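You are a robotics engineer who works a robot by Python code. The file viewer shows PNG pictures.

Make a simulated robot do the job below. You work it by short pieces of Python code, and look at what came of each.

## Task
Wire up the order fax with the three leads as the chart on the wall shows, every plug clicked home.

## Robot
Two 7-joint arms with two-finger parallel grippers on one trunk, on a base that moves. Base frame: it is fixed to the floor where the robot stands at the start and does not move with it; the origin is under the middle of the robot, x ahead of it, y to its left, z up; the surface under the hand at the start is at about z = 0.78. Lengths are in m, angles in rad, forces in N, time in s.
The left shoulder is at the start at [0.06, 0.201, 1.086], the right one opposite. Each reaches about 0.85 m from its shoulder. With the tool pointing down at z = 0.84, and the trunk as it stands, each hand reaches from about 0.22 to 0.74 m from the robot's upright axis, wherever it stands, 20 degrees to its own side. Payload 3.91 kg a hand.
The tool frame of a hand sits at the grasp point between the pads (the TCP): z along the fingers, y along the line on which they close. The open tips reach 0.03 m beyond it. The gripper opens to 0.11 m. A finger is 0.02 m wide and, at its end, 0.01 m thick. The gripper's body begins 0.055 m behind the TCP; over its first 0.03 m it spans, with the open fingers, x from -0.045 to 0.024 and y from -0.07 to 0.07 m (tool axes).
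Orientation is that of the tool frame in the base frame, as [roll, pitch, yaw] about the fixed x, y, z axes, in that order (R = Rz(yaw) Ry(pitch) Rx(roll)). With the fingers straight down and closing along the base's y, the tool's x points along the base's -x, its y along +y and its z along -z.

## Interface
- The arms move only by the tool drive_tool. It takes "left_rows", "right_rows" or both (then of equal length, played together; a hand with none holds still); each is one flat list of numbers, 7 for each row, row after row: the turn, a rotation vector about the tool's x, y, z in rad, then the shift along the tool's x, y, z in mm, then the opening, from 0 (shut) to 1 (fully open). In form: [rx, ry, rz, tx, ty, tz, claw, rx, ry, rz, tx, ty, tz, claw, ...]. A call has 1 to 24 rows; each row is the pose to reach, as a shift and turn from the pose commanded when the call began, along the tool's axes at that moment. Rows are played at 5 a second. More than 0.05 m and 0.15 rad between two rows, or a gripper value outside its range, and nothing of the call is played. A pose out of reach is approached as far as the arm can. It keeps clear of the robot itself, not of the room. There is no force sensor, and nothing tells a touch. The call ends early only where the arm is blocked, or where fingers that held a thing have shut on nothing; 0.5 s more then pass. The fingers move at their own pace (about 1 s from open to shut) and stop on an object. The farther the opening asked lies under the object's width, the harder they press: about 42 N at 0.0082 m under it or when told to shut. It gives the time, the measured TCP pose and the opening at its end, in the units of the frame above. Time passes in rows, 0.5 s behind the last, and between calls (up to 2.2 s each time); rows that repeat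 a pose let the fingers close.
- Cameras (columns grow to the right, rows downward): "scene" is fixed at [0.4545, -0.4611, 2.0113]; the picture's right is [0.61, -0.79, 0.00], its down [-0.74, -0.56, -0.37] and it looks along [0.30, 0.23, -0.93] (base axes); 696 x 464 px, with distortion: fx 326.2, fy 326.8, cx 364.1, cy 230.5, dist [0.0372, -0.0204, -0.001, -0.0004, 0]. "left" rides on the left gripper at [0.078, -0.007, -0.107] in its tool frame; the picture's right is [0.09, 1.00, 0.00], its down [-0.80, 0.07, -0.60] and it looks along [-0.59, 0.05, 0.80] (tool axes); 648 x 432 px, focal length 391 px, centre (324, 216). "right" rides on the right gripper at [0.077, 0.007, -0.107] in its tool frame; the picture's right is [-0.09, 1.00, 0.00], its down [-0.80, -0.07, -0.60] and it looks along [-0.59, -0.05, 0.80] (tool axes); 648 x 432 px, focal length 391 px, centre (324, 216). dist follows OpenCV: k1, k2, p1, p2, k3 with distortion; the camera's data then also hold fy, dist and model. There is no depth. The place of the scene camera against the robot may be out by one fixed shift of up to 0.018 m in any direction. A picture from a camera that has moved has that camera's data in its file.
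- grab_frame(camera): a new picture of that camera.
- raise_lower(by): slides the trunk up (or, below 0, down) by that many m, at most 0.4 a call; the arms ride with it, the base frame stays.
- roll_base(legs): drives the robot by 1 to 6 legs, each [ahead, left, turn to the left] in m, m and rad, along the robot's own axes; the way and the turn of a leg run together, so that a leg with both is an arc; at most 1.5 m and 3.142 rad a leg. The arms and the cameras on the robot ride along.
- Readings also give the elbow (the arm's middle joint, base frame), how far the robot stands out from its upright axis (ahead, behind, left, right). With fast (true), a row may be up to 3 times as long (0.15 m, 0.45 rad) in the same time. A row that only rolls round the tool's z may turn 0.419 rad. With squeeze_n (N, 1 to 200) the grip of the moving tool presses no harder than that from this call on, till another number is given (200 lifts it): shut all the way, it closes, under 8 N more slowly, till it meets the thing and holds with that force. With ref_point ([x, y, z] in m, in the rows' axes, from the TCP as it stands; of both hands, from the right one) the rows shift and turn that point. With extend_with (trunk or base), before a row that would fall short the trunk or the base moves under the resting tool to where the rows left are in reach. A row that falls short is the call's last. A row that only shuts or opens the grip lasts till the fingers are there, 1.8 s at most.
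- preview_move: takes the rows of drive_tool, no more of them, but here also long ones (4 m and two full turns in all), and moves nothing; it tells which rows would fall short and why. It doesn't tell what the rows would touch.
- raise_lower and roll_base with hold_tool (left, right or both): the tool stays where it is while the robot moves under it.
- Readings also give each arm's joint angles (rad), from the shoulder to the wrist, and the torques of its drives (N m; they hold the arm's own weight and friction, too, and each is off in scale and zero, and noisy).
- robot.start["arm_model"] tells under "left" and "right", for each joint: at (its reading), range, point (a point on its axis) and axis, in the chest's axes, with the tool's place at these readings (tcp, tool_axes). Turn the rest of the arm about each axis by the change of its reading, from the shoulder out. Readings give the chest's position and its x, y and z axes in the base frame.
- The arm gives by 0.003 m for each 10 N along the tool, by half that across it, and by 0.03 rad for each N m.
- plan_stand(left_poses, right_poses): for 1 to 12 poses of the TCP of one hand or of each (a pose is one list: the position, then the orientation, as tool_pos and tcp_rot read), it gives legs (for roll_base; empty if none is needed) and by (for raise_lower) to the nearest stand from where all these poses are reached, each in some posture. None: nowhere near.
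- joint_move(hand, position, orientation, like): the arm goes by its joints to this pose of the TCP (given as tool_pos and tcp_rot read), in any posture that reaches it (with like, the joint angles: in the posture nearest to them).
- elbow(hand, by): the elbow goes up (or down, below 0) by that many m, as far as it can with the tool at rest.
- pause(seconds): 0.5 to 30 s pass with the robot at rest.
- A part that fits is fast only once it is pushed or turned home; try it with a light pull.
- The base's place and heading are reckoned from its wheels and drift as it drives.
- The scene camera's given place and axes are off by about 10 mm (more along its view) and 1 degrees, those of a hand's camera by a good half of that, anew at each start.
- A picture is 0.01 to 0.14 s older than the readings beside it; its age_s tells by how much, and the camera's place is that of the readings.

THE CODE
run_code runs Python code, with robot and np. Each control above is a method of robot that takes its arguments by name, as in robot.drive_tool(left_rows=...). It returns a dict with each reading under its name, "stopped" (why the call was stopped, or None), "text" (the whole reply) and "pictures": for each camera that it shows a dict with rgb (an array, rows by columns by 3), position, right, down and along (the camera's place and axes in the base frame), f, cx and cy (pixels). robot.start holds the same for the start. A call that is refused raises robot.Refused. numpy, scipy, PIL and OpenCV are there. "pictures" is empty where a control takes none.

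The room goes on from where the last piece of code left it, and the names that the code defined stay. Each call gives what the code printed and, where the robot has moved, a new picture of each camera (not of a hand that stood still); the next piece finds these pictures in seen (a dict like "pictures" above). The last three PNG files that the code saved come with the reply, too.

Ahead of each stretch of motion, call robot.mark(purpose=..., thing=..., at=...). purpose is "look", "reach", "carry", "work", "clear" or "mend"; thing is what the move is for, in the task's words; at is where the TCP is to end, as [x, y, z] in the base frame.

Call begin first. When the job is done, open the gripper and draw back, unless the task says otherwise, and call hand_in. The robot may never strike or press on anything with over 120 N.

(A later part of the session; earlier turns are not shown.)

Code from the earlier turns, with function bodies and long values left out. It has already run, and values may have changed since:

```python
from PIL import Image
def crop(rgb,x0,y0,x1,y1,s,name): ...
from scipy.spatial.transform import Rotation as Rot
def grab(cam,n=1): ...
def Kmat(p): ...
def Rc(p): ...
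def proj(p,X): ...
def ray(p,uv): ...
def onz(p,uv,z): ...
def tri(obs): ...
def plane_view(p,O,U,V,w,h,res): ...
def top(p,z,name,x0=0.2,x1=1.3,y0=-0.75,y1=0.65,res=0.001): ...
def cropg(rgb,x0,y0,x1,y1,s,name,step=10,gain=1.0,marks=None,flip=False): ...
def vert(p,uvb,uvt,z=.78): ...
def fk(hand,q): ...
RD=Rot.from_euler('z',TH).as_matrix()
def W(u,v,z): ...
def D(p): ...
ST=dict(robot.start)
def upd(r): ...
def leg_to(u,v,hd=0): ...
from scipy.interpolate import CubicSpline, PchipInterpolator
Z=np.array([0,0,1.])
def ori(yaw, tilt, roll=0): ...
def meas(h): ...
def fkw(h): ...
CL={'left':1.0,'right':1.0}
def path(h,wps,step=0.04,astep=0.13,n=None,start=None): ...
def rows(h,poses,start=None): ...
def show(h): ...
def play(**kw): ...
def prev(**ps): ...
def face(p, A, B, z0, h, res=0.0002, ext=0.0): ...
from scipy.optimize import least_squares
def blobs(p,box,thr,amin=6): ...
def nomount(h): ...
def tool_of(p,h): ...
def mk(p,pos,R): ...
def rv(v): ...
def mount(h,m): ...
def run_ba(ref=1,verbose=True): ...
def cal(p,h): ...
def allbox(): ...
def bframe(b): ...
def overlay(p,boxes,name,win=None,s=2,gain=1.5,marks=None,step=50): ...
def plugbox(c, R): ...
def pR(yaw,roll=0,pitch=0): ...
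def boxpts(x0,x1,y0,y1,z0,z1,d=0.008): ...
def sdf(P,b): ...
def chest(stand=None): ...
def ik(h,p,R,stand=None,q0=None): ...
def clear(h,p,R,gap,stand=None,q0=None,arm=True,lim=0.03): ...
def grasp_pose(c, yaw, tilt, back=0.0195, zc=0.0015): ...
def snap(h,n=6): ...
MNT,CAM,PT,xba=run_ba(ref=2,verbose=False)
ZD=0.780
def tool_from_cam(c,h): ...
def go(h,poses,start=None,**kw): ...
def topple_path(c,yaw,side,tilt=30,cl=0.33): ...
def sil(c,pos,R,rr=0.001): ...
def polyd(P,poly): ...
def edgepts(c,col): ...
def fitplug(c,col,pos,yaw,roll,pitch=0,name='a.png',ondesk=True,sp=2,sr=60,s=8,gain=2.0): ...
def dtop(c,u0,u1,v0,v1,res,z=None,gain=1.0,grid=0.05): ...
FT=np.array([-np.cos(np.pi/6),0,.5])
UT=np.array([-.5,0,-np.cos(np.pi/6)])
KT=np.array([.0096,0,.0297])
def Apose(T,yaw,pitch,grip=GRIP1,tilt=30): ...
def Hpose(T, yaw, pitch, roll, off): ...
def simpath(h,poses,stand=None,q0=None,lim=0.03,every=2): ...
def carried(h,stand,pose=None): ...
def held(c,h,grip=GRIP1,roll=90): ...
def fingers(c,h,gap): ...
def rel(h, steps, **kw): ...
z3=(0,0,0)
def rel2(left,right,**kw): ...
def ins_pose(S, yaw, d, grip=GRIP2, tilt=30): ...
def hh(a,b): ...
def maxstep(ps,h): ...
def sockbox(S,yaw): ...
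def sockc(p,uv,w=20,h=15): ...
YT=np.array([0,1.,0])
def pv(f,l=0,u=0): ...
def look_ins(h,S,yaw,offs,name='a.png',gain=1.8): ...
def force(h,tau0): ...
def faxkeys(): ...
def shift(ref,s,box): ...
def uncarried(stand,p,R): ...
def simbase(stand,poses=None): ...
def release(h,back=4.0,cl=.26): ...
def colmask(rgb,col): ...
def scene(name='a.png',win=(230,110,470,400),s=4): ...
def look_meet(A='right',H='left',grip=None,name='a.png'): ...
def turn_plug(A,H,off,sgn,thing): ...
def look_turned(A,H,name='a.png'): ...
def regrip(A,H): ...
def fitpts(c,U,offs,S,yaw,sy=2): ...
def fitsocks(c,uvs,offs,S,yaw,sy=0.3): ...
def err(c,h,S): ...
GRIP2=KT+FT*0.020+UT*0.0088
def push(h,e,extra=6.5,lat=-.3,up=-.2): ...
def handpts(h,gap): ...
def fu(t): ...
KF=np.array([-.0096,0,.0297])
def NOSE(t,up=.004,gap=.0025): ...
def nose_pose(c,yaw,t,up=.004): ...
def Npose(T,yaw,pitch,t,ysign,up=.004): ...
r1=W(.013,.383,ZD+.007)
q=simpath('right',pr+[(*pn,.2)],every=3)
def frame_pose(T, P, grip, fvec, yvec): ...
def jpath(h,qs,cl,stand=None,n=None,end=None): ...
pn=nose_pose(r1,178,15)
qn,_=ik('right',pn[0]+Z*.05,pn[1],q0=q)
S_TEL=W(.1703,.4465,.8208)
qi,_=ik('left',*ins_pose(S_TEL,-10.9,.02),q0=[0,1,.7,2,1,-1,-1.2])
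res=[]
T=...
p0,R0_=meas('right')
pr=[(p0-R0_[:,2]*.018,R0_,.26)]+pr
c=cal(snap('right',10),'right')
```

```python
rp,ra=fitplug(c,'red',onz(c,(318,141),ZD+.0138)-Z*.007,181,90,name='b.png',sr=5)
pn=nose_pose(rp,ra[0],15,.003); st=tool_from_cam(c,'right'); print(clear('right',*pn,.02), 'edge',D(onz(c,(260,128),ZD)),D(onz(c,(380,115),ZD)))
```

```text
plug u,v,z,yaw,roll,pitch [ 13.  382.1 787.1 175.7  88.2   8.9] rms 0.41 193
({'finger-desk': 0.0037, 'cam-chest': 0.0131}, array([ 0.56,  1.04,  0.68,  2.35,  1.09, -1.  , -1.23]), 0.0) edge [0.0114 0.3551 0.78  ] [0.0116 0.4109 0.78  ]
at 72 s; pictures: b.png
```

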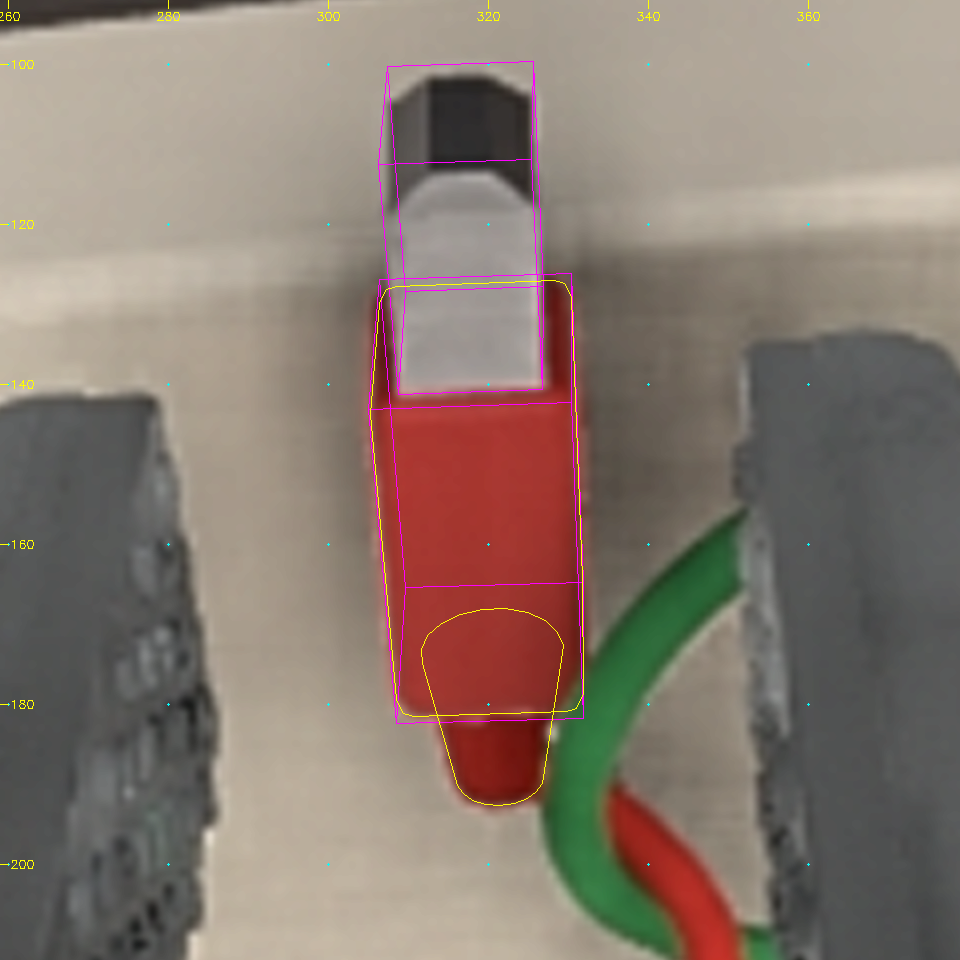

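```python
pn=nose_pose(rp,176,15,.003); pn=(pn[0]+RD[:,0]*.0003,pn[1])
go('right',[(pn[0]+Z*.018,pn[1],.21),(pn[0]+Z*.005,pn[1],.18),(*pn,.17),(*pn,.17),(*pn,0)],st)
c=cal(snap('right',8),'right'); t,R=tool_from_cam(c,'right')
rp,ra=fitplug(c,'red',t+R@NOSE(15,.003),176,90,8,name='b.png',sr=2,sp=6)
HG=(R.T@(rp-t),R.T@pR(*ra)); print(HG,NOSE(15,.003))
```

```text
right desk [-0.0055  0.3845  0.8096] yaw -4.0 z [ 0.2573 -0.0203 -0.9661] gap 0.0064 q [0.541, 1.028, 0.665, 2.351, 1.096, -0.99, -1.218] tau [-4.0, -12.37, 3.84, 0.2, -0.12, -0.13, -0.21] t 73.4
plug u,v,z,yaw,roll,pitch [ 12.4 383.5 786.9 174.2  89.8   8.7] rms 0.43 71
(array([-0.0098,  0.0007,  0.0259]), array([[ 0.9934, -0.1102, -0.0303],
       [ 0.0301, -0.0028,  0.9995],
       [-0.1102, -0.9939,  0.0005]])) [-0.0128  0.      0.0274]
at 73 s; pictures: scene, right, b.png
```

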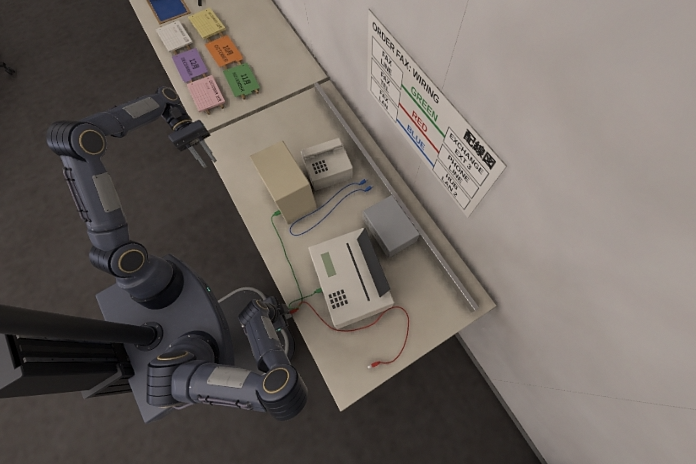

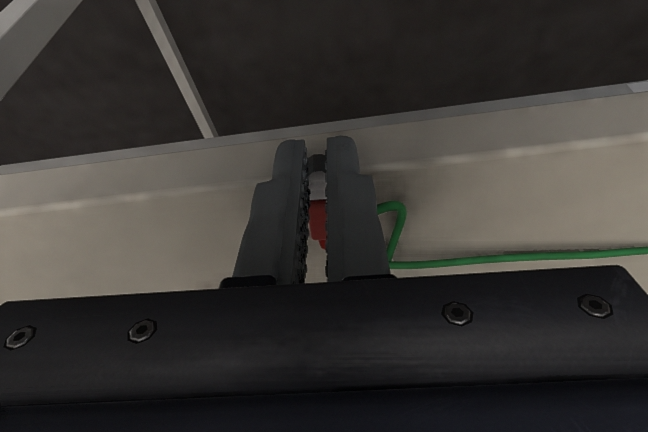

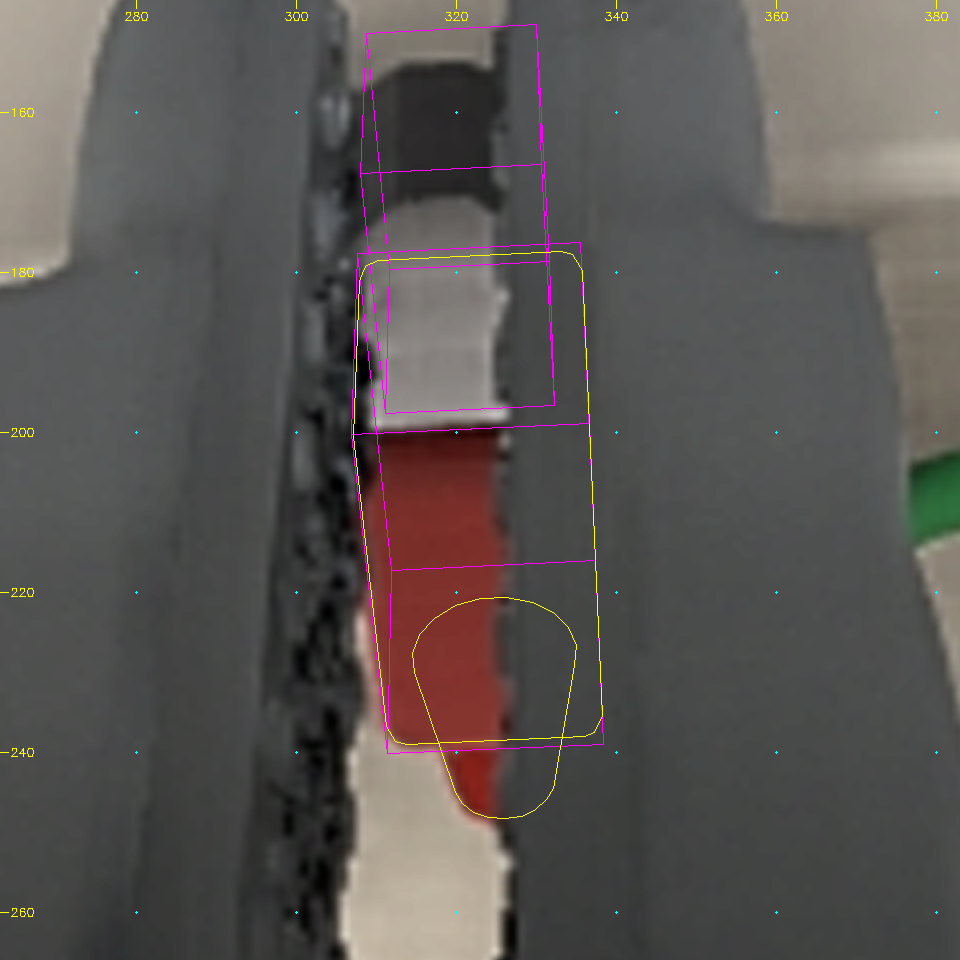

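```python
NG=np.array([-.0115,0,.0272]); NF=-fu(6)[0]; GRIP2=KT+FT*0.020+UT*0.0094
T=W(.13,.42,.99); P=pR(-75,-20,-15); hp=frame_pose(T,P,NG,NF,-P[:,2]); ap=frame_pose(T,P,GRIP2,FT,P[:,1]); ap0=(ap[0]+P[:,2]*.03,ap[1])
q0=np.array(ST['right_joint angles']); q1,_=ik('right',W(.02,.375,.90),ori(10,15)); qh,eh=ik('right',*hp,q0=q1)
ql=np.array(ST['left_joint angles']); qa,ea=ik('left',*ap0,q0=[-.2,.9,.2,1.4,.5,.9,-1.3]); print(qh,eh,qa,ea)
pl=jpath('left',[ql,qa],.28,end=ap0); n=len(pl); pr=jpath('right',[q0,q1,qh],0,end=hp,n=n-2); pr+=[pr[-1]]*2
print(n,maxstep(pl,'left'),maxstep(pr,'right'),np.round([hh(a,b) for a,b in zip(pl,pr)],3)); simpath('left',pl,every=3); simpath('right',pr,every=3); prev(left=pl,right=pr)
```

```text
[ 0.5005  0.597   0.5958  2.4639  0.0764 -0.987  -2.5506] 5.5257637060180045e-06 [-0.2177  0.8409  0.1796  1.4352  0.4877  0.9098 -1.2518] 1.083816281459618e-07
23 (np.float64(0.022091770655536972), 0.12472363034344168) (np.float64(0.03920483413774881), 0.11582385638499607) [0.453 0.434 0.419 0.406 0.394 0.381 0.368 0.351 0.333 0.315 0.296 0.278 0.258 0.235 0.211 0.187 0.164 0.142 0.119 0.086 0.053 0.033 0.016]
2 [0.077 0.871 1.084] {} [ 0.49  0.54 -0.11  1.36  0.64  1.71  0.56] 0.0
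5 [0.109 0.817 1.069] {} [ 0.41  0.58 -0.02  1.37  0.6   1.58  0.29] 0.0
8 [0.133 0.759 1.057] {} [0.33 0.63 0.06 1.38 0.55 1.45 0.03] 0.0
11 [0.149 0.697 1.047] {'finger-exch': 0.0182, 'body-exch': 0.0295} [ 0.25  0.68  0.15  1.39  0.49  1.32 -0.22] 0.0
14 [0.157 0.634 1.04 ] {'body-exch': 0.0272} [ 0.17  0.73  0.24  1.4   0.43  1.19 -0.46] 0.0
17 [0.157 0.569 1.035] {} [ 0.09  0.79  0.32  1.42  0.36  1.06 -0.7 ] 0.0
20 [0.148 0.504 1.031] {} [ 0.01  0.84  0.4   1.43  0.28  0.94 -0.93] 0.0
22 [0.137 0.461 1.03 ] {} [-0.05  0.88  0.45  1.44  0.22  0.86 -1.08] 0.0
2 [0.019 0.376 0.899] {} [ 0.66  0.71  0.91  2.32  1.57 -0.85 -1.83] 0.0
5 [0.037 0.363 0.912] {} [ 0.66  0.66  0.9   2.33  1.47 -0.86 -2.09] 0.0
8 [0.058 0.354 0.924] {} [ 0.64  0.64  0.87  2.35  1.26 -0.87 -2.24] 0.0
11 [0.08  0.352 0.94 ] {} [ 0.63  0.62  0.83  2.37  1.   -0.89 -2.36] 0.0
14 [0.099 0.358 0.958] {} [ 0.62  0.63  0.8   2.4   0.73 -0.93 -2.47] 0.0
17 [0.11  0.375 0.98 ] {} [ 0.62  0.64  0.77  2.43  0.43 -0.97 -2.58] 0.0
20 [0.11  0.403 1.002] {} [ 0.63  0.66  0.75  2.46  0.12 -1.   -2.68] 0.0
22 [0.11  0.403 1.002] {} [ 0.63  0.66  0.75  2.46  0.12 -1.   -2.68] 0.0
every row is in reach
at 73 s; pictures: scene
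```

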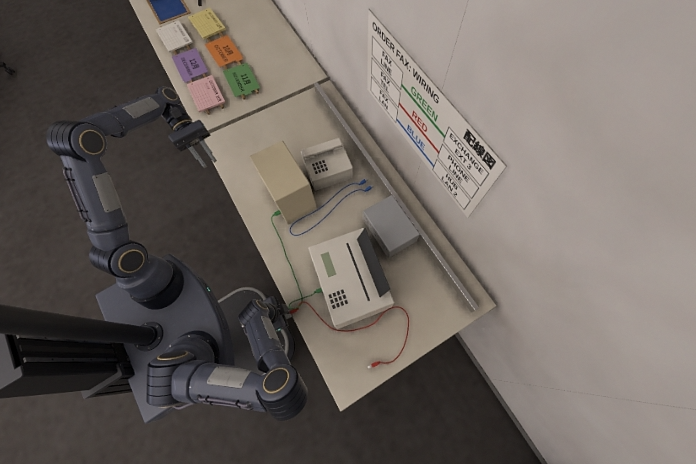

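```python
pl=[(p+(Z*.03-RD[:,0]*.02)*np.sin(np.pi*(i+1)/n),R,c_) for i,(p,R,c_) in enumerate(pl)]
robot.mark(purpose='carry',thing='red lead, first plug: to the left hand',at=hp[0].tolist())
r=play(left=pl,right=pr)
ch=cal(snap('right'),'right'); ca=cal(snap('left'),'left'); th,Rh=tool_from_cam(ch,'right'); ta,Ra=tool_from_cam(ca,'left')
def nose_held(c,h,ys=-1):
    t,R=tool_from_cam(c,h); f=R@NF; up=ys*R[:,1]; return t+R@NG,np.stack([f,np.cross(up,f),up],1)
Pp,Rp=nose_held(ch,'right'); pb=plugbox(Pp,Rp)
Image.fromarray(np.hstack([overlay(ca,pb+fingers(ch,'right',.0075),None,(260,50,380,190),6,2.0,step=20),overlay(ch,pb+fingers(ca,'left',.031),None,(200,130,380,270),6,2.0,step=20)])).save('a.png')
```

```text
left desk [0.1374 0.4634 1.0272] yaw -80.5 z [-0.1111 -0.7434 -0.6595] gap 0.0307 q [-0.056, 0.876, 0.435, 1.44, 0.237, 0.864, -1.093] tau [-5.18, -13.88, 4.75, -4.68, 0.6, -0.12, 0.01] t 79.2
right desk [0.1095 0.4016 1.0019] yaw 140.1 z [ 0.9015  0.2528 -0.3512] gap 0.0064 q [0.602, 0.648, 0.724, 2.47, 0.119, -1.009, -2.651] tau [-3.38, -10.52, 4.23, -1.98, -0.75, -0.83, -0.21] t 79.2
at 81 s; pictures: scene, right, left, a.png
```

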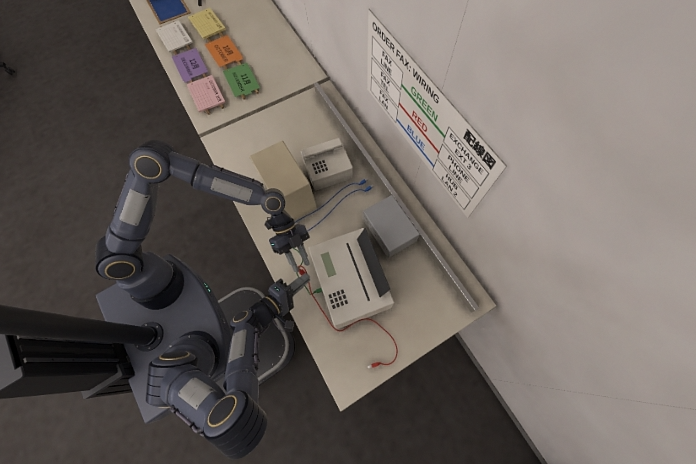

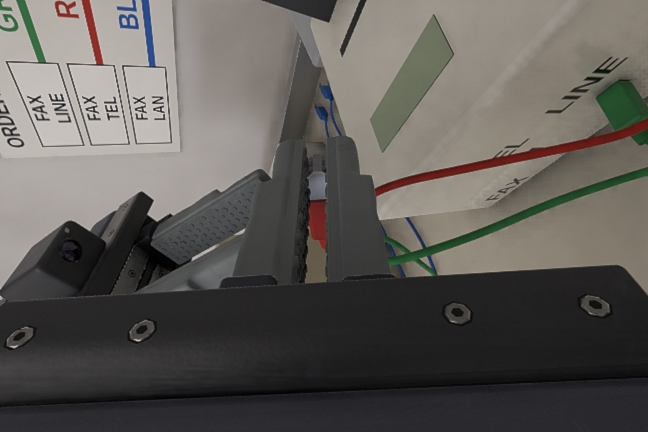

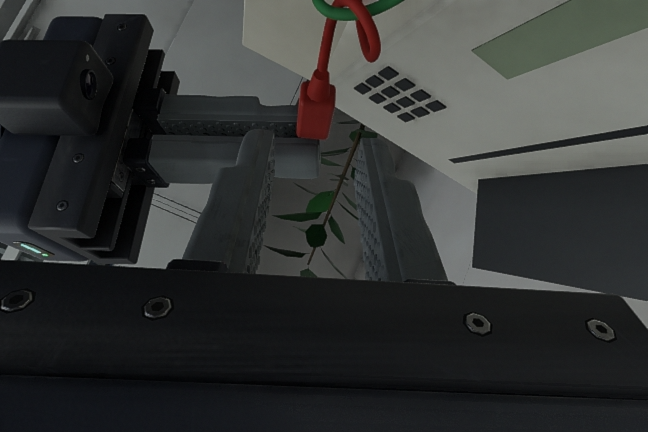

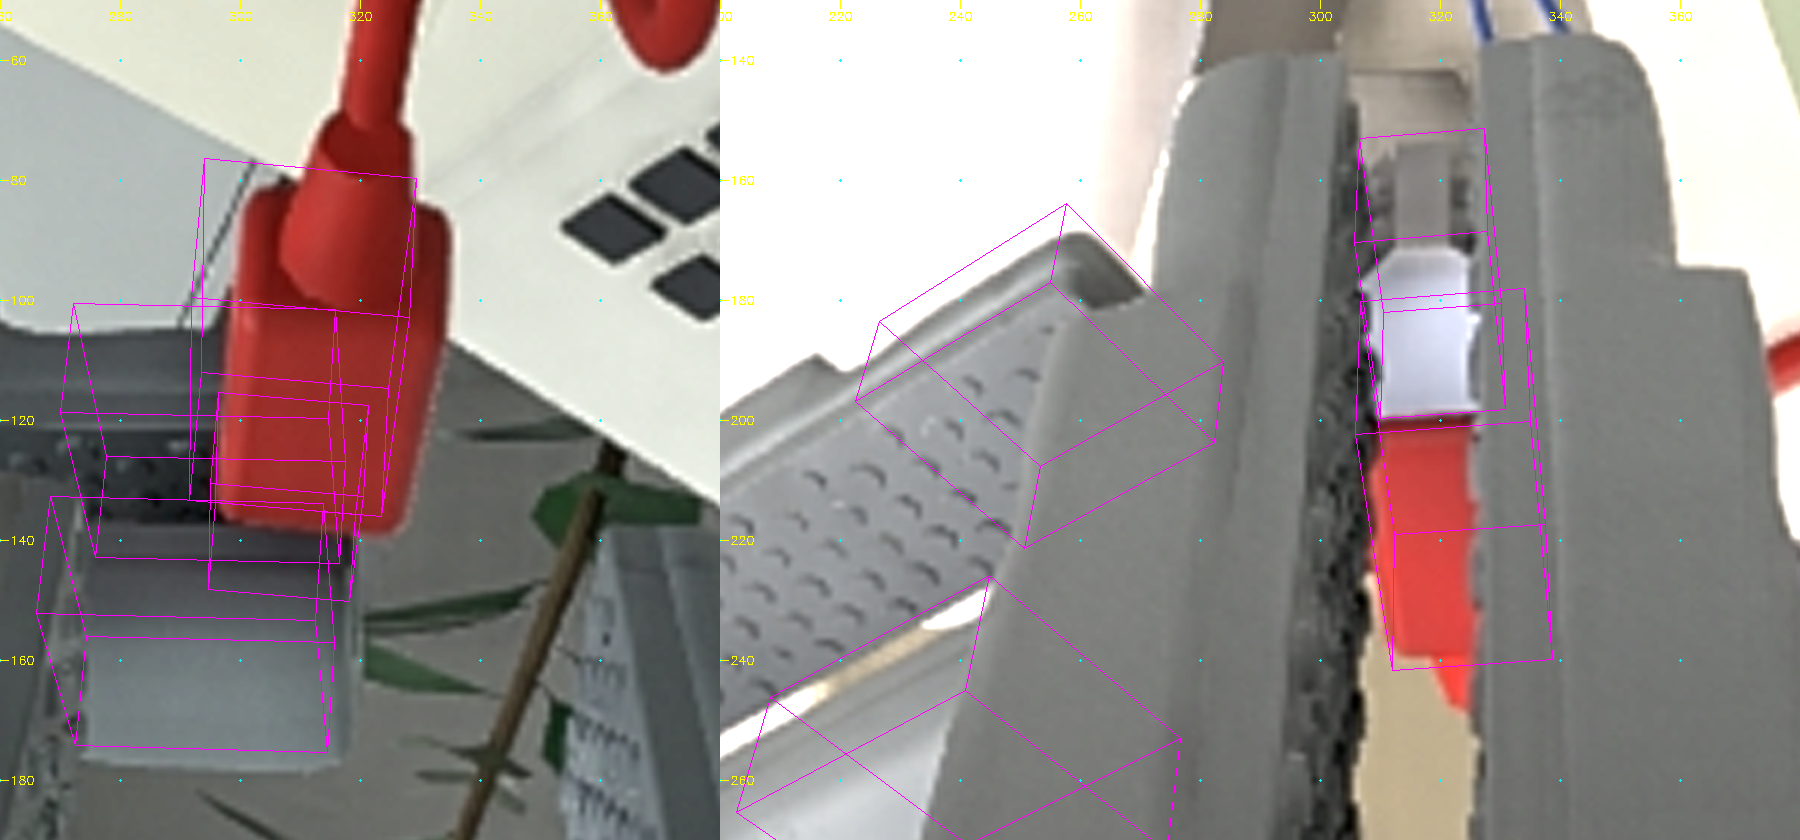

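```python
def fit_in_tool(c,h,col,x0,name='a.png',sd=(1.0,5,5),sa=(1,1,4),gain=2.0):
    # plug's offset (fwd,left,up in mm) from the standard hold, and its roll, pitch, yaw in deg
    P0,R0p=held(c,h,GRIP2,0); Pe=edgepts(c,col); x=np.r_[x0,0,0,0.]
    def pose(x): return P0+R0p@x[:3]/1000,R0p@Rot.from_euler('xyz',x[3:],degrees=True).as_matrix()
    def dist(x,Q): A,B=sil(c,*pose(x),rr=.0014); return np.minimum(polyd(Q,A),polyd(Q,B))
    for thr in (7,3,1.5):
        Q=Pe[np.abs(dist(x,Pe))<thr]
        x=least_squares(lambda x:np.r_[dist(x,Q)-.3,np.tile((x[:3]-x0)/sd*.3,60),np.tile(x[3:]/sa*.3,60)],x,loss='cauchy',f_scale=thr/3).x
    print('offset',np.round(x,2),'rms',np.std(dist(x,Q)).round(2),len(Q))
    u,v=proj(c,pose(x)[0]).astype(int); overlay(c,plugbox(*pose(x)),name,(u-50,v-70,u+50,v+45),8,gain,step=10); return x
P0,R0p=held(ca,'left',GRIP2,0); x0=R0p.T@(Pp-P0)*1000; print(x0)
x=fit_in_tool(ca,'left','red',x0+[0,2,1],name='b.png')
robot.mark(purpose='reach',thing='red lead, first plug: its boot, with the left hand',at=ap[0].tolist())
rel('left',[(z3,pv(x[0]*.7,x[1]*.7,x[2]*.5),.27),(z3,pv(x[0],x[1],x[2]*.85),.25),(z3,pv(*x[:3]),.23)])
ca=cal(snap('left'),'left'); x=fit_in_tool(ca,'left','red',np.zeros(3))
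```

```text
[  2.0514  -3.4969 -29.5389]
offset [  2.41  -2.1  -27.49   0.51  -0.43  -3.03] rms 0.65 230
left desk [0.1271 0.4518 1.0035] yaw -80.4 z [-0.1116 -0.7432 -0.6597] gap 0.0278 q [-0.061, 0.913, 0.438, 1.48, 0.237, 0.792, -1.108] tau [-5.79, -13.97, 4.53, -4.58, 0.55, 0.04, 0.08] t 81.9
offset [ 0.05  0.83 -2.1   0.34 -0.64 -3.45] rms 0.98 202
at 82 s; pictures: scene, left, b.png, a.png
```

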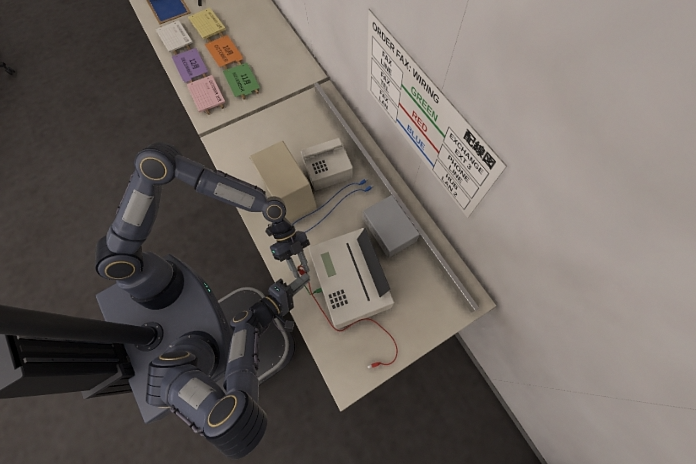

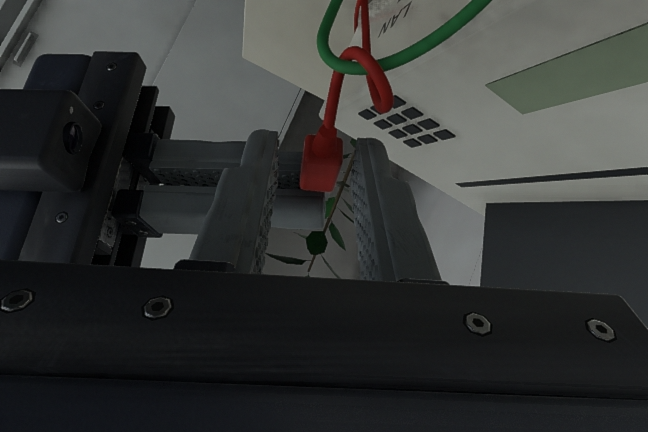

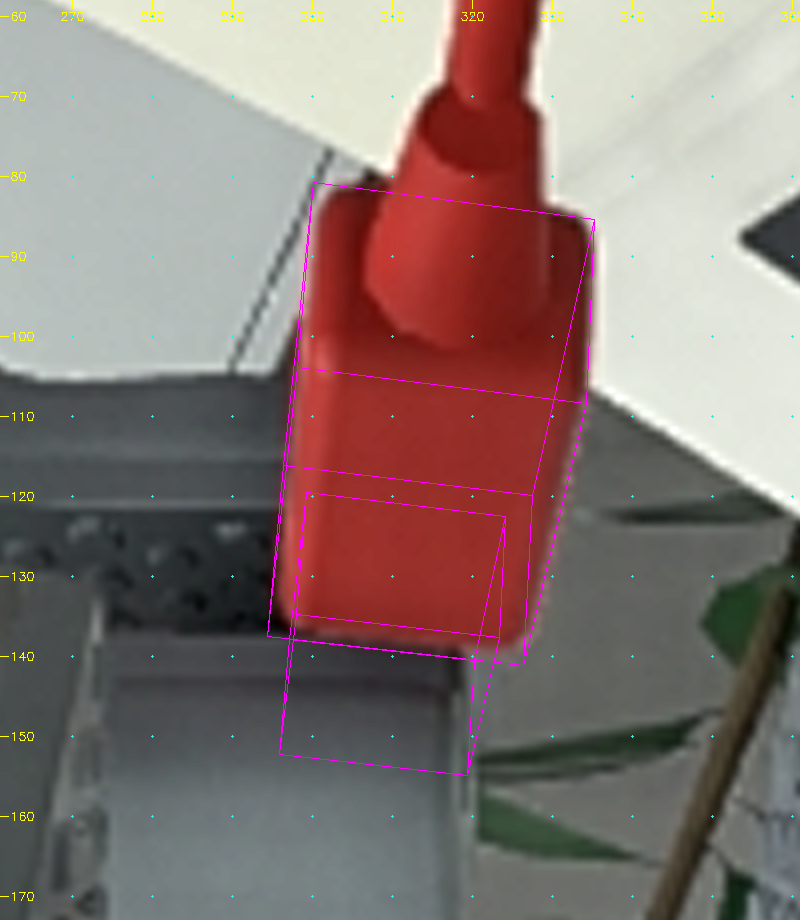

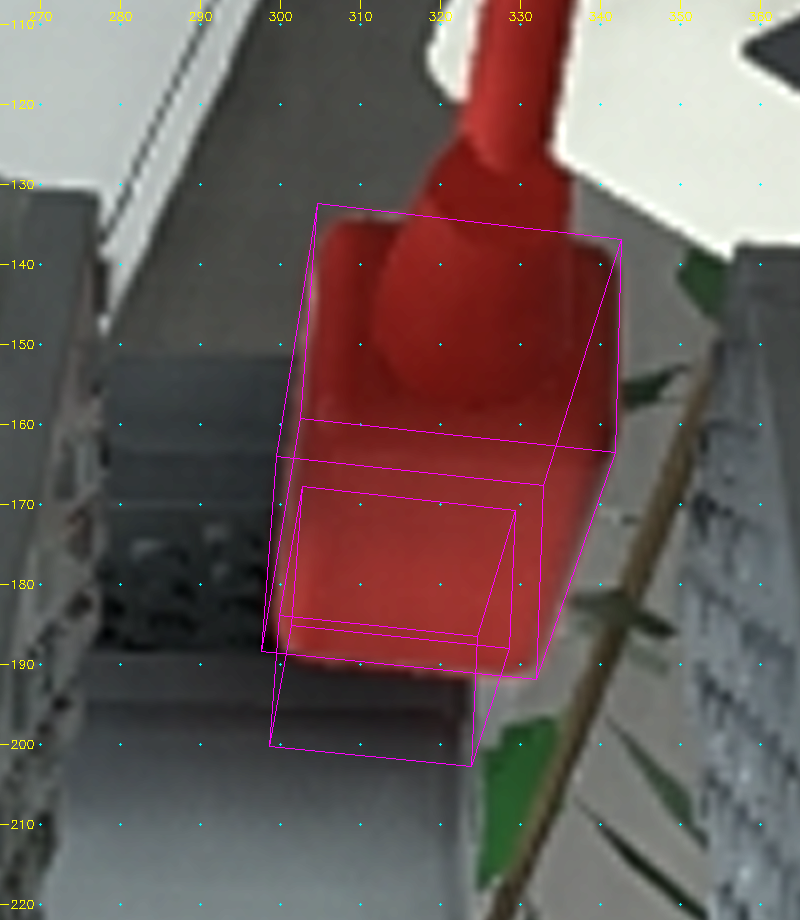

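```python
rv_=UT*np.radians(-3); d=pv(0,1.2,-1.5)
rel('left',[(rv_,d,.2),(rv_,d,0)]); assert .0115<ST['left_finger_gap']<.015
rel('right',[(z3,z3,.2)])
ca=cal(snap('left'),'left'); ch=cal(snap('right'),'right'); x=fit_in_tool(ca,'left','red',np.zeros(3),sa=(.3,1,.3))
overlay(ch,plugbox(*held(ca,'left',GRIP2,0))+fingers(ca,'left',.0135),'b.png',(260,130,380,270),6,2.0,step=20)
pA=ins_pose(S_TEL,-10.9,.02); p0,R0_=meas('right'); pl0=meas('left')
standB=(-0.235,0.50,0.08); e=uncarried(standB,W(.42,.17,1.03),ori(75,20))
q0=np.array(ST['right_joint angles']); q1,_=ik('right',p0+P[:,0]*.05,R0_); qe,_=ik('right',*e,q0=[.4,.7,0,1.2,.2,.9,-1.5]); print(qe)
pr=jpath('right',[q0,q1,qe],.2,end=e); n=len(pr); pr=[(p,R,.2*(1-max(0,i-4)/(n-5))) for i,(p,R,_) in enumerate(pr)]
pl=[(*pl0,0)]*2+path('left',[(W(.085,.47,.91),ori(-35,35),0),(*pA,0)],n=n-2)
print(n,maxstep(pl,'left'),maxstep(pr,'right'),np.round([hh(a,b) for a,b in zip(pl,pr)],3)); simpath('left',pl,every=3); simpath('right',pr,every=3); prev(left=pl,right=pr)
```

```text
left desk [0.1286 0.4507 1.0029] yaw -83.0 z [-0.1295 -0.7513 -0.6471] gap 0.0128 q [-0.042, 0.932, 0.456, 1.463, 0.23, 0.813, -1.155] tau [-6.18, -14.5, 5.02, -3.15, 0.59, 0.4, 0.01] t 82.6
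right desk [0.109  0.402  1.0008] yaw 140.0 z [ 0.9003  0.2521 -0.3547] gap 0.0217 q [0.602, 0.648, 0.721, 2.468, 0.119, -1.007, -2.651] tau [-3.82, -11.32, 3.92, -2.12, -0.54, -0.65, -0.22] t 83.6
offset [-0.09 -0.23 -0.84  0.02 -1.02 -0.05] rms 0.91 190
[ 0.3095  0.8915 -0.048   0.6769  0.0569  1.46   -1.5894]
14 (np.float64(0.01860690655917339), 0.1261444319026616) (np.float64(0.040476703912808255), 0.12089006890172616) [0.046 0.047 0.047 0.055 0.071 0.092 0.121 0.154 0.188 0.215 0.239 0.264 0.288 0.297]
2 [0.125 0.454 0.993] {} [-0.06  0.9   0.43  1.54  0.24  0.7  -1.12] 0.0
5 [0.109 0.46  0.96 ] {} [-0.22  0.81  0.26  1.79  0.26  0.3  -0.93] 0.0
8 [0.09  0.468 0.921] {} [-0.64  0.83 -0.12  1.96  0.46 -0.07 -0.7 ] 0.0
11 [0.099 0.463 0.872] {} [-0.94  1.06 -0.4   1.88  0.79 -0.1  -0.52] 0.0
13 [0.11  0.458 0.841] {} [-1.11  1.25 -0.6   1.76  0.96  0.05 -0.34] 0.0
2 [0.128 0.363 0.995] {} [ 0.83  0.54  0.78  2.35 -0.02 -0.56 -2.48] 0.0
5 [0.162 0.336 0.97 ] {} [ 0.8   0.55  0.68  2.08  0.11 -0.06 -2.38] 0.0
8 [0.211 0.265 0.965] {'finger-fax': 0.029} [ 0.63  0.58  0.39  1.68  0.12  0.46 -2.12] 0.0
11 [0.255 0.187 0.983] {} [ 0.51  0.73  0.19  1.16  0.04  1.01 -1.79] 0.0
13 [0.285 0.176 1.028] {} [ 0.36  0.89  0.09  0.68 -0.05  1.46 -1.55] 0.0
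every row is in reach
at 84 s; pictures: scene, right, left, a.png, b.png
```

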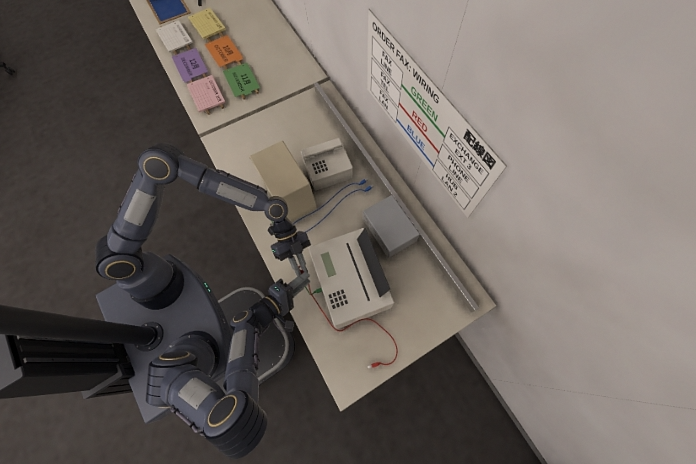

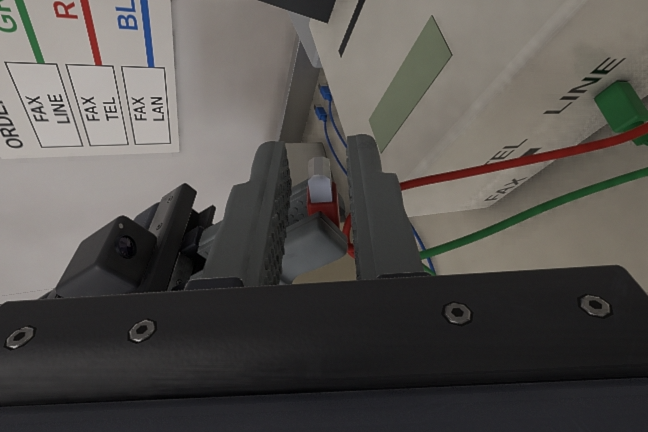

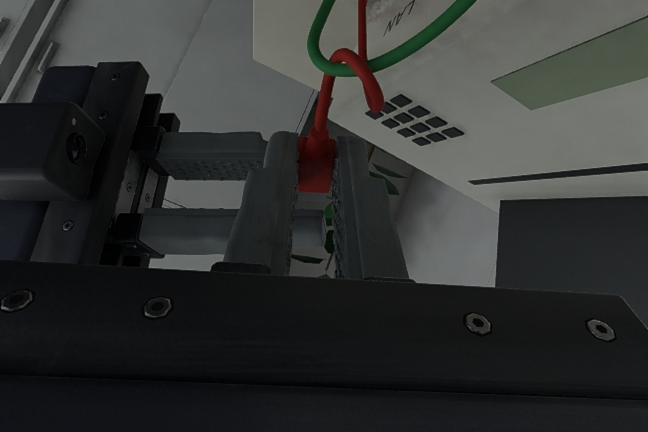

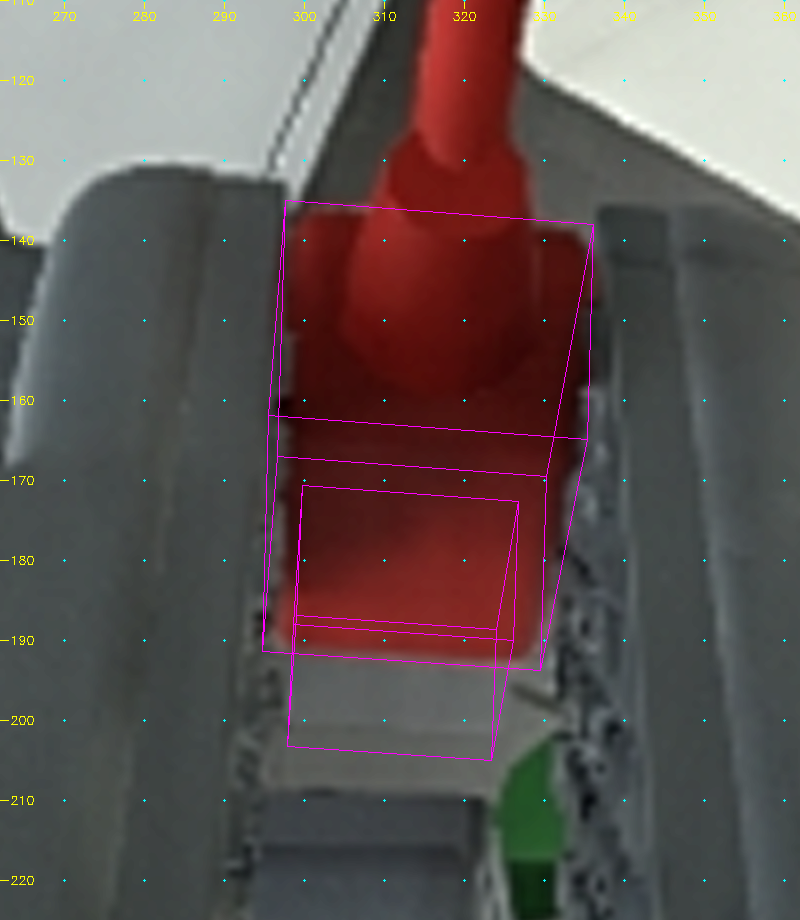

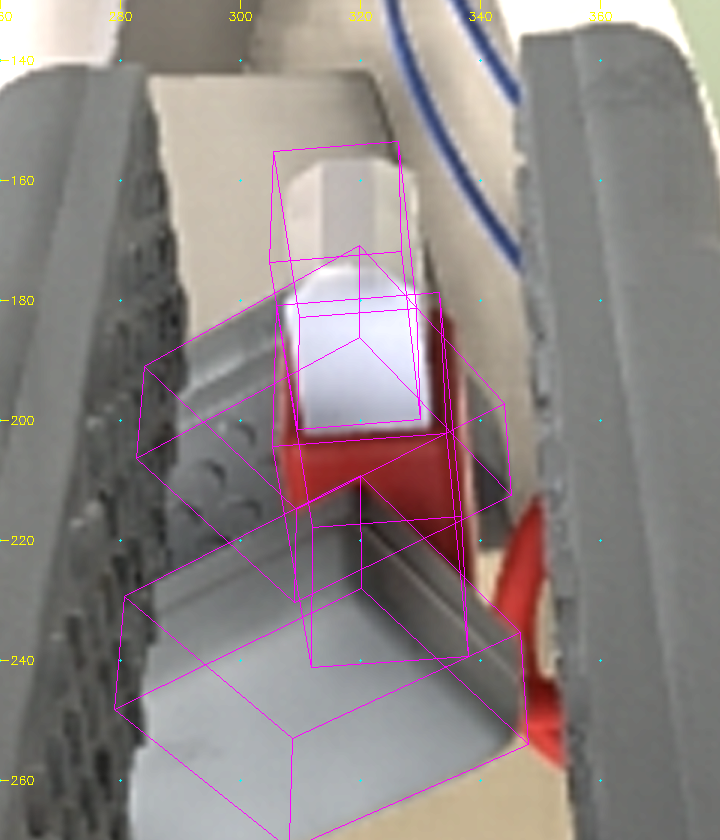

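```python
GRIP2=KT+FT*0.0195+UT*0.0086; pA=ins_pose(S_TEL,-10.9,.022)
ql=np.array(ST['left_joint angles']); qi,_=ik('left',*pA,q0=qi); qm,_=ik('left',W(.08,.465,.91),ori(-48,36),q0=(ql+qi)/2); print(qm,qi)
pl=[(*pl0,0)]*2+jpath('left',[ql,qm,qi],0,n=n-2,end=pA)
print(maxstep(pl,'left'),np.round([hh(a,b) for a,b in zip(pl,pr)],3)); simpath('left',pl,every=2); prev(left=pl,right=pr)
```

```text
[-0.4406  0.8521  0.1116  1.9836  0.8952 -0.1665 -1.3734] [-0.1845  1.2479  0.5892  1.7714  1.2216 -0.9322 -1.3669]
(np.float64(0.043293771586039594), 0.12535716115772685) [0.046 0.047 0.042 0.054 0.074 0.098 0.128 0.161 0.195 0.223 0.249 0.273 0.292 0.298]
1 [0.13  0.452 1.003] {} [-0.04  0.94  0.46  1.45  0.23  0.82 -1.16] 0.0
3 [0.067 0.426 0.952] {} [-0.16  0.9   0.39  1.74  0.23  0.46 -1.07] 0.0
5 [0.051 0.436 0.919] {} [-0.33  0.86  0.22  1.93  0.28  0.12 -0.94] 0.0
7 [0.072 0.459 0.91 ] {} [-0.51  0.85  0.02  1.98  0.39 -0.08 -0.85] 0.0
9 [0.102 0.48  0.903] {} [-0.69  0.89 -0.18  1.97  0.57 -0.2  -0.79] 0.0
11 [0.106 0.472 0.867] {} [-0.89  1.06 -0.34  1.89  0.87 -0.21 -0.7 ] 0.0
13 [0.108 0.458 0.841] {} [-1.12  1.26 -0.61  1.77  1.12  0.05 -0.49] 0.0
every row is in reach
at 84 s; pictures: scene
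```

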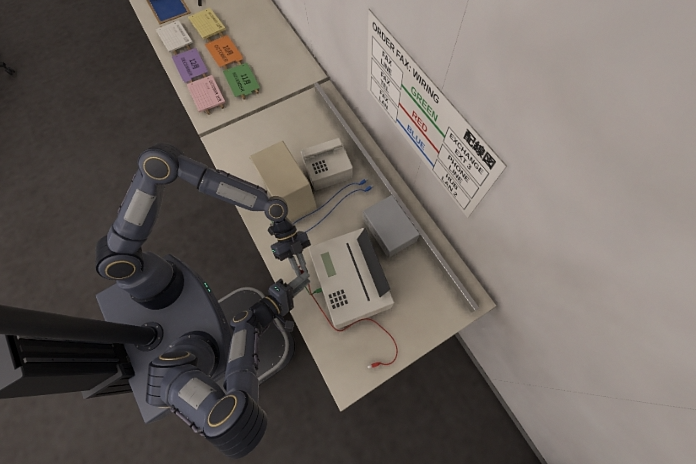

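```python
def track(h,poses,q0=None,stand=None):
    q=q0; Q=[]
    for w in poses: q,e=ik(h,w[0],w[1],stand,q); Q.append(q)
    return np.array(Q)
for yaw,tilt,roll in [(-65,50,0),(-60,45,10),(-70,40,15),(-50,50,0),(-75,35,20),(-60,30,20)]:
    c_=path('left',[(W(.075,.465,.91),ori(yaw,tilt,roll),0),(*pA,0)]); Q=track('left',c_); print(yaw,tilt,roll,len(c_),np.round(Q[-1],2),np.abs(np.diff(Q,axis=0)).sum().round(2))
```

```text
-65 50 0 14 [-0.46  1.14  0.23  1.77  1.36 -0.64 -1.25] 4.76
-60 45 10 14 [-0.59  1.12  0.06  1.77  1.43 -0.51 -1.21] 4.75
-70 40 15 16 [-0.77  1.12 -0.16  1.77  1.52 -0.34 -1.17] 5.5
-50 50 0 13 [-0.42  1.14  0.28  1.77  1.35 -0.68 -1.26] 4.52
-75 35 20 17 [-1.14  1.27 -0.63  1.77  1.26  0.07 -0.62] 6.65
-60 30 20 16 [-1.11  1.25 -0.59  1.77  0.91  0.04 -0.29] 6.06
at 84 s; pictures: none, as the robot has not moved
```

```python
pl=[(*pl0,0)]*2+path('left',[(W(.075,.465,.915),ori(-48,49),0),(*pA,0)],n=12)
print(maxstep(pl,'left'),np.round([hh(a,b) for a,b in zip(pl,pr)],3)); simpath('left',pl,every=2)
assert maxstep(pl,'left')[1]<.149
robot.mark(purpose='carry',thing='red lead to FAX TEL',at=pA[0].tolist())
r=play(left=pl,right=pr); cs=scene('c.png',win=(260,220,440,400),s=6)
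c=cal(snap('left'),'left'); overlay(c,plugbox(*held(c,'left',GRIP2,0))+sockbox(S_TEL,-10.9),'a.png',(270,120,360,240),8,2.0,step=10);
```

```text
(np.float64(0.019467080740578208), 0.13614344694651817) [0.046 0.047 0.049 0.056 0.073 0.097 0.129 0.165 0.194 0.22  0.243 0.268 0.29  0.298]
1 [0.13  0.452 1.003] {} [-0.04  0.94  0.46  1.45  0.23  0.82 -1.16] 0.0
3 [0.113 0.456 0.977] {} [-0.03  0.87  0.45  1.7   0.26  0.46 -1.15] 0.0
5 [0.095 0.46  0.947] {} [-0.04  0.86  0.44  1.93  0.3   0.02 -1.12] 0.0
7 [0.077 0.464 0.914] {} [-0.12  0.93  0.42  2.1   0.35 -0.48 -1.06] 0.0
9 [0.088 0.462 0.887] {} [-0.3   0.99  0.31  2.02  0.7  -0.54 -1.05] 0.0
11 [0.099 0.46  0.863] {} [-0.42  1.06  0.23  1.9   1.05 -0.57 -1.13] 0.0
13 [0.108 0.458 0.841] {} [-0.46  1.14  0.23  1.77  1.36 -0.64 -1.25] 0.0
left desk [0.109  0.4576 0.8391] yaw -11.2 z [ 0.4931 -0.09   -0.8653] gap 0.0128 q [-0.524, 1.126, 0.155, 1.777, 1.384, -0.588, -1.225] tau [-4.51, -14.53, 2.91, -3.08, -0.36, -0.27, 0.07] t 87.4
right desk [0.2868 0.1784 1.0302] yaw 73.6 z [ 0.0915  0.3305 -0.9394] gap 0.0002 q [0.339, 0.888, 0.047, 0.675, -0.019, 1.466, -1.566] tau [-6.81, -20.36, 2.14, -5.77, 0.37, -0.06, -0.19] t 87.4
at 87 s; pictures: scene, right, left, c.png, a.png
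```

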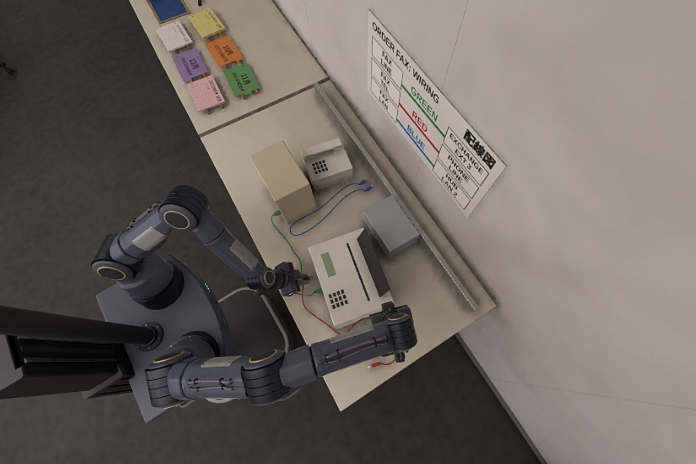

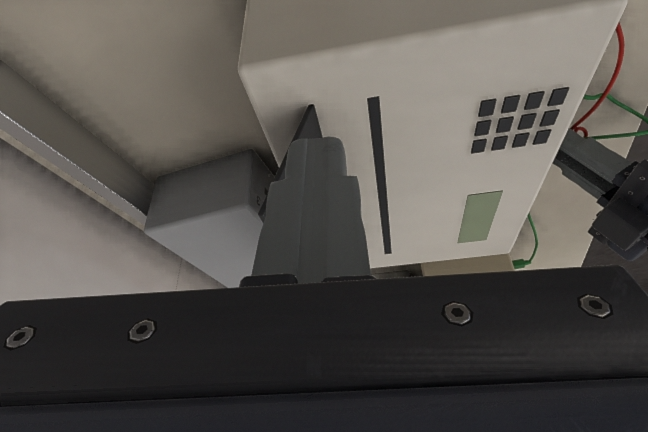

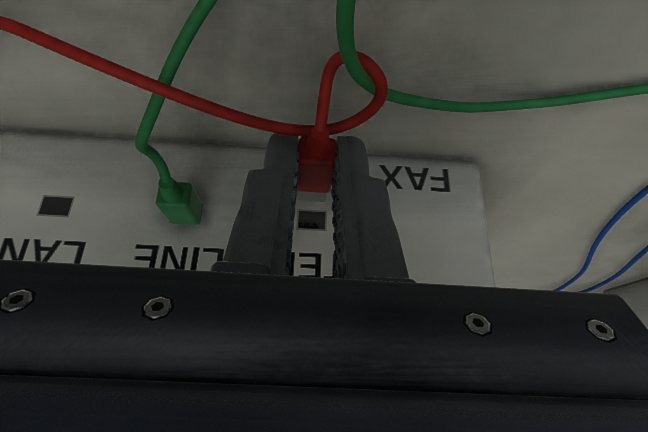

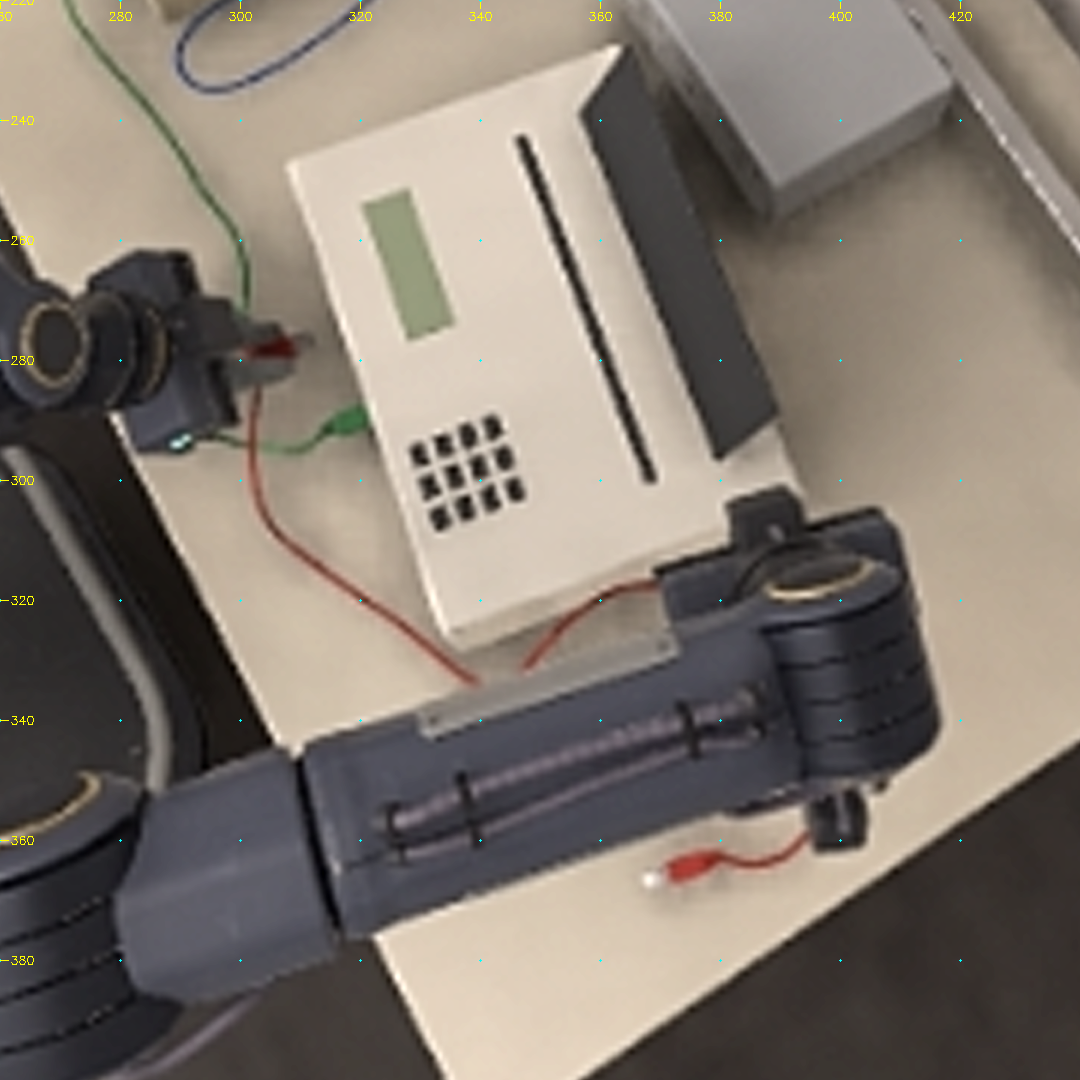

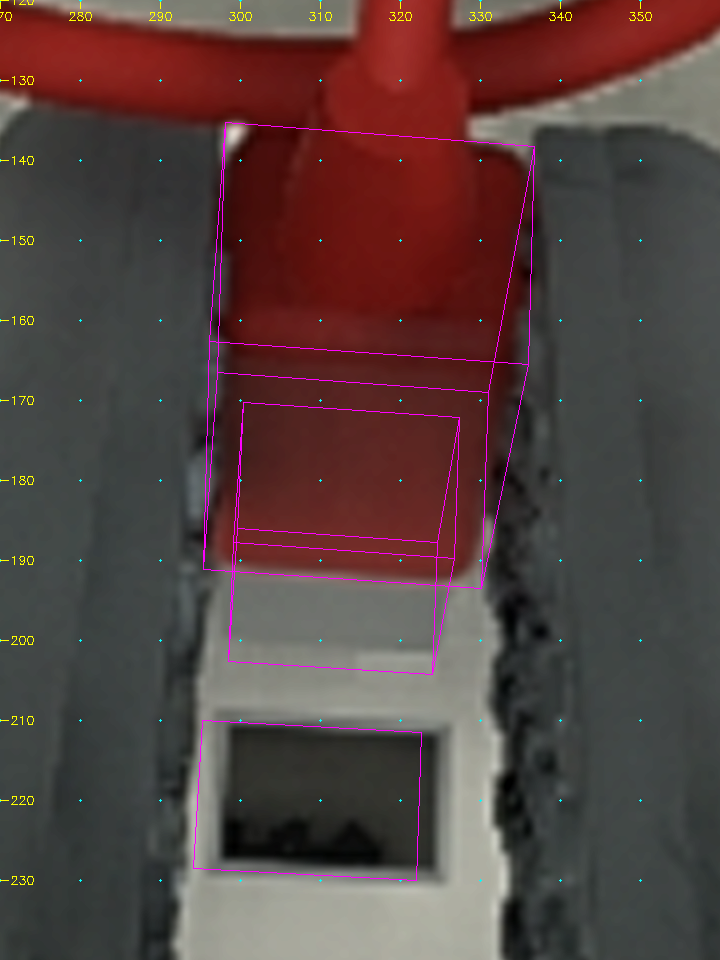

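```python
GRIP2=KT+FT*0.0195+UT*0.0083
S,yw=fitsocks(c,[(311,219),(55,206)],[0,-2],S_TEL,-10.9); 
S,yw=fitpts(c,[(311.2,219.6),sockc(c,(55,206),24)[0]],[0,-2],S_TEL,-10.9,.3); e=err(c,'left',S); print(e)
d=e-[3,-.2,0]
rel('left',[(z3,pv(d[0]*.45,d[1]*.7,d[2]*.7),0),(z3,pv(d[0]*.82,d[1],d[2]),0),(z3,pv(*d),0)])
def look2(h,S,yw,name='a.png',gain=2.2):
    p=snap(h,8); c=cal(p,h); P,Rp=held(c,h,GRIP2,0)
    Image.fromarray(np.hstack([overlay(c,plugbox(P,Rp)+sockbox(P+Rp[:,0]*.017,yw),None,(275,120,355,230),8,gain,step=10),cropg(p['rgb'],275,120,355,230,8,None,gain=gain)])).save(name); return c
c=look2('left',S,yw); print(sockc(c,proj(c,S-pR(yw)[:,1]*.12),25)); tau0=np.array(ST['left_joint torques'])
```

```text
[([311.17, 219.69], 466), ([55.39, 205.67], 512)]
socket [0.1699 0.4479 0.8209] yaw,roll [-10.9353   0.0384] res [ 0.  -0.  -0.   0.  -0.1  0.2]
socket [0.1699 0.4479 0.8208] yaw,roll [-10.9208   0.0226] res [ 0.  -0.  -0.   0.  -0.1  0.1]
[22.6523  0.9759  2.4642]
left desk [0.1281 0.4549 0.8436] yaw -11.2 z [ 0.4931 -0.09   -0.8653] gap 0.0128 q [-0.508, 1.134, 0.155, 1.712, 1.452, -0.574, -1.328] tau [-5.14, -14.43, 2.95, -3.75, -0.36, -0.24, 0.09] t 88.5
(array([ 29.0066, 180.026 ]), np.float64(608.671875))
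at 88 s; pictures: scene, left, a.png
```

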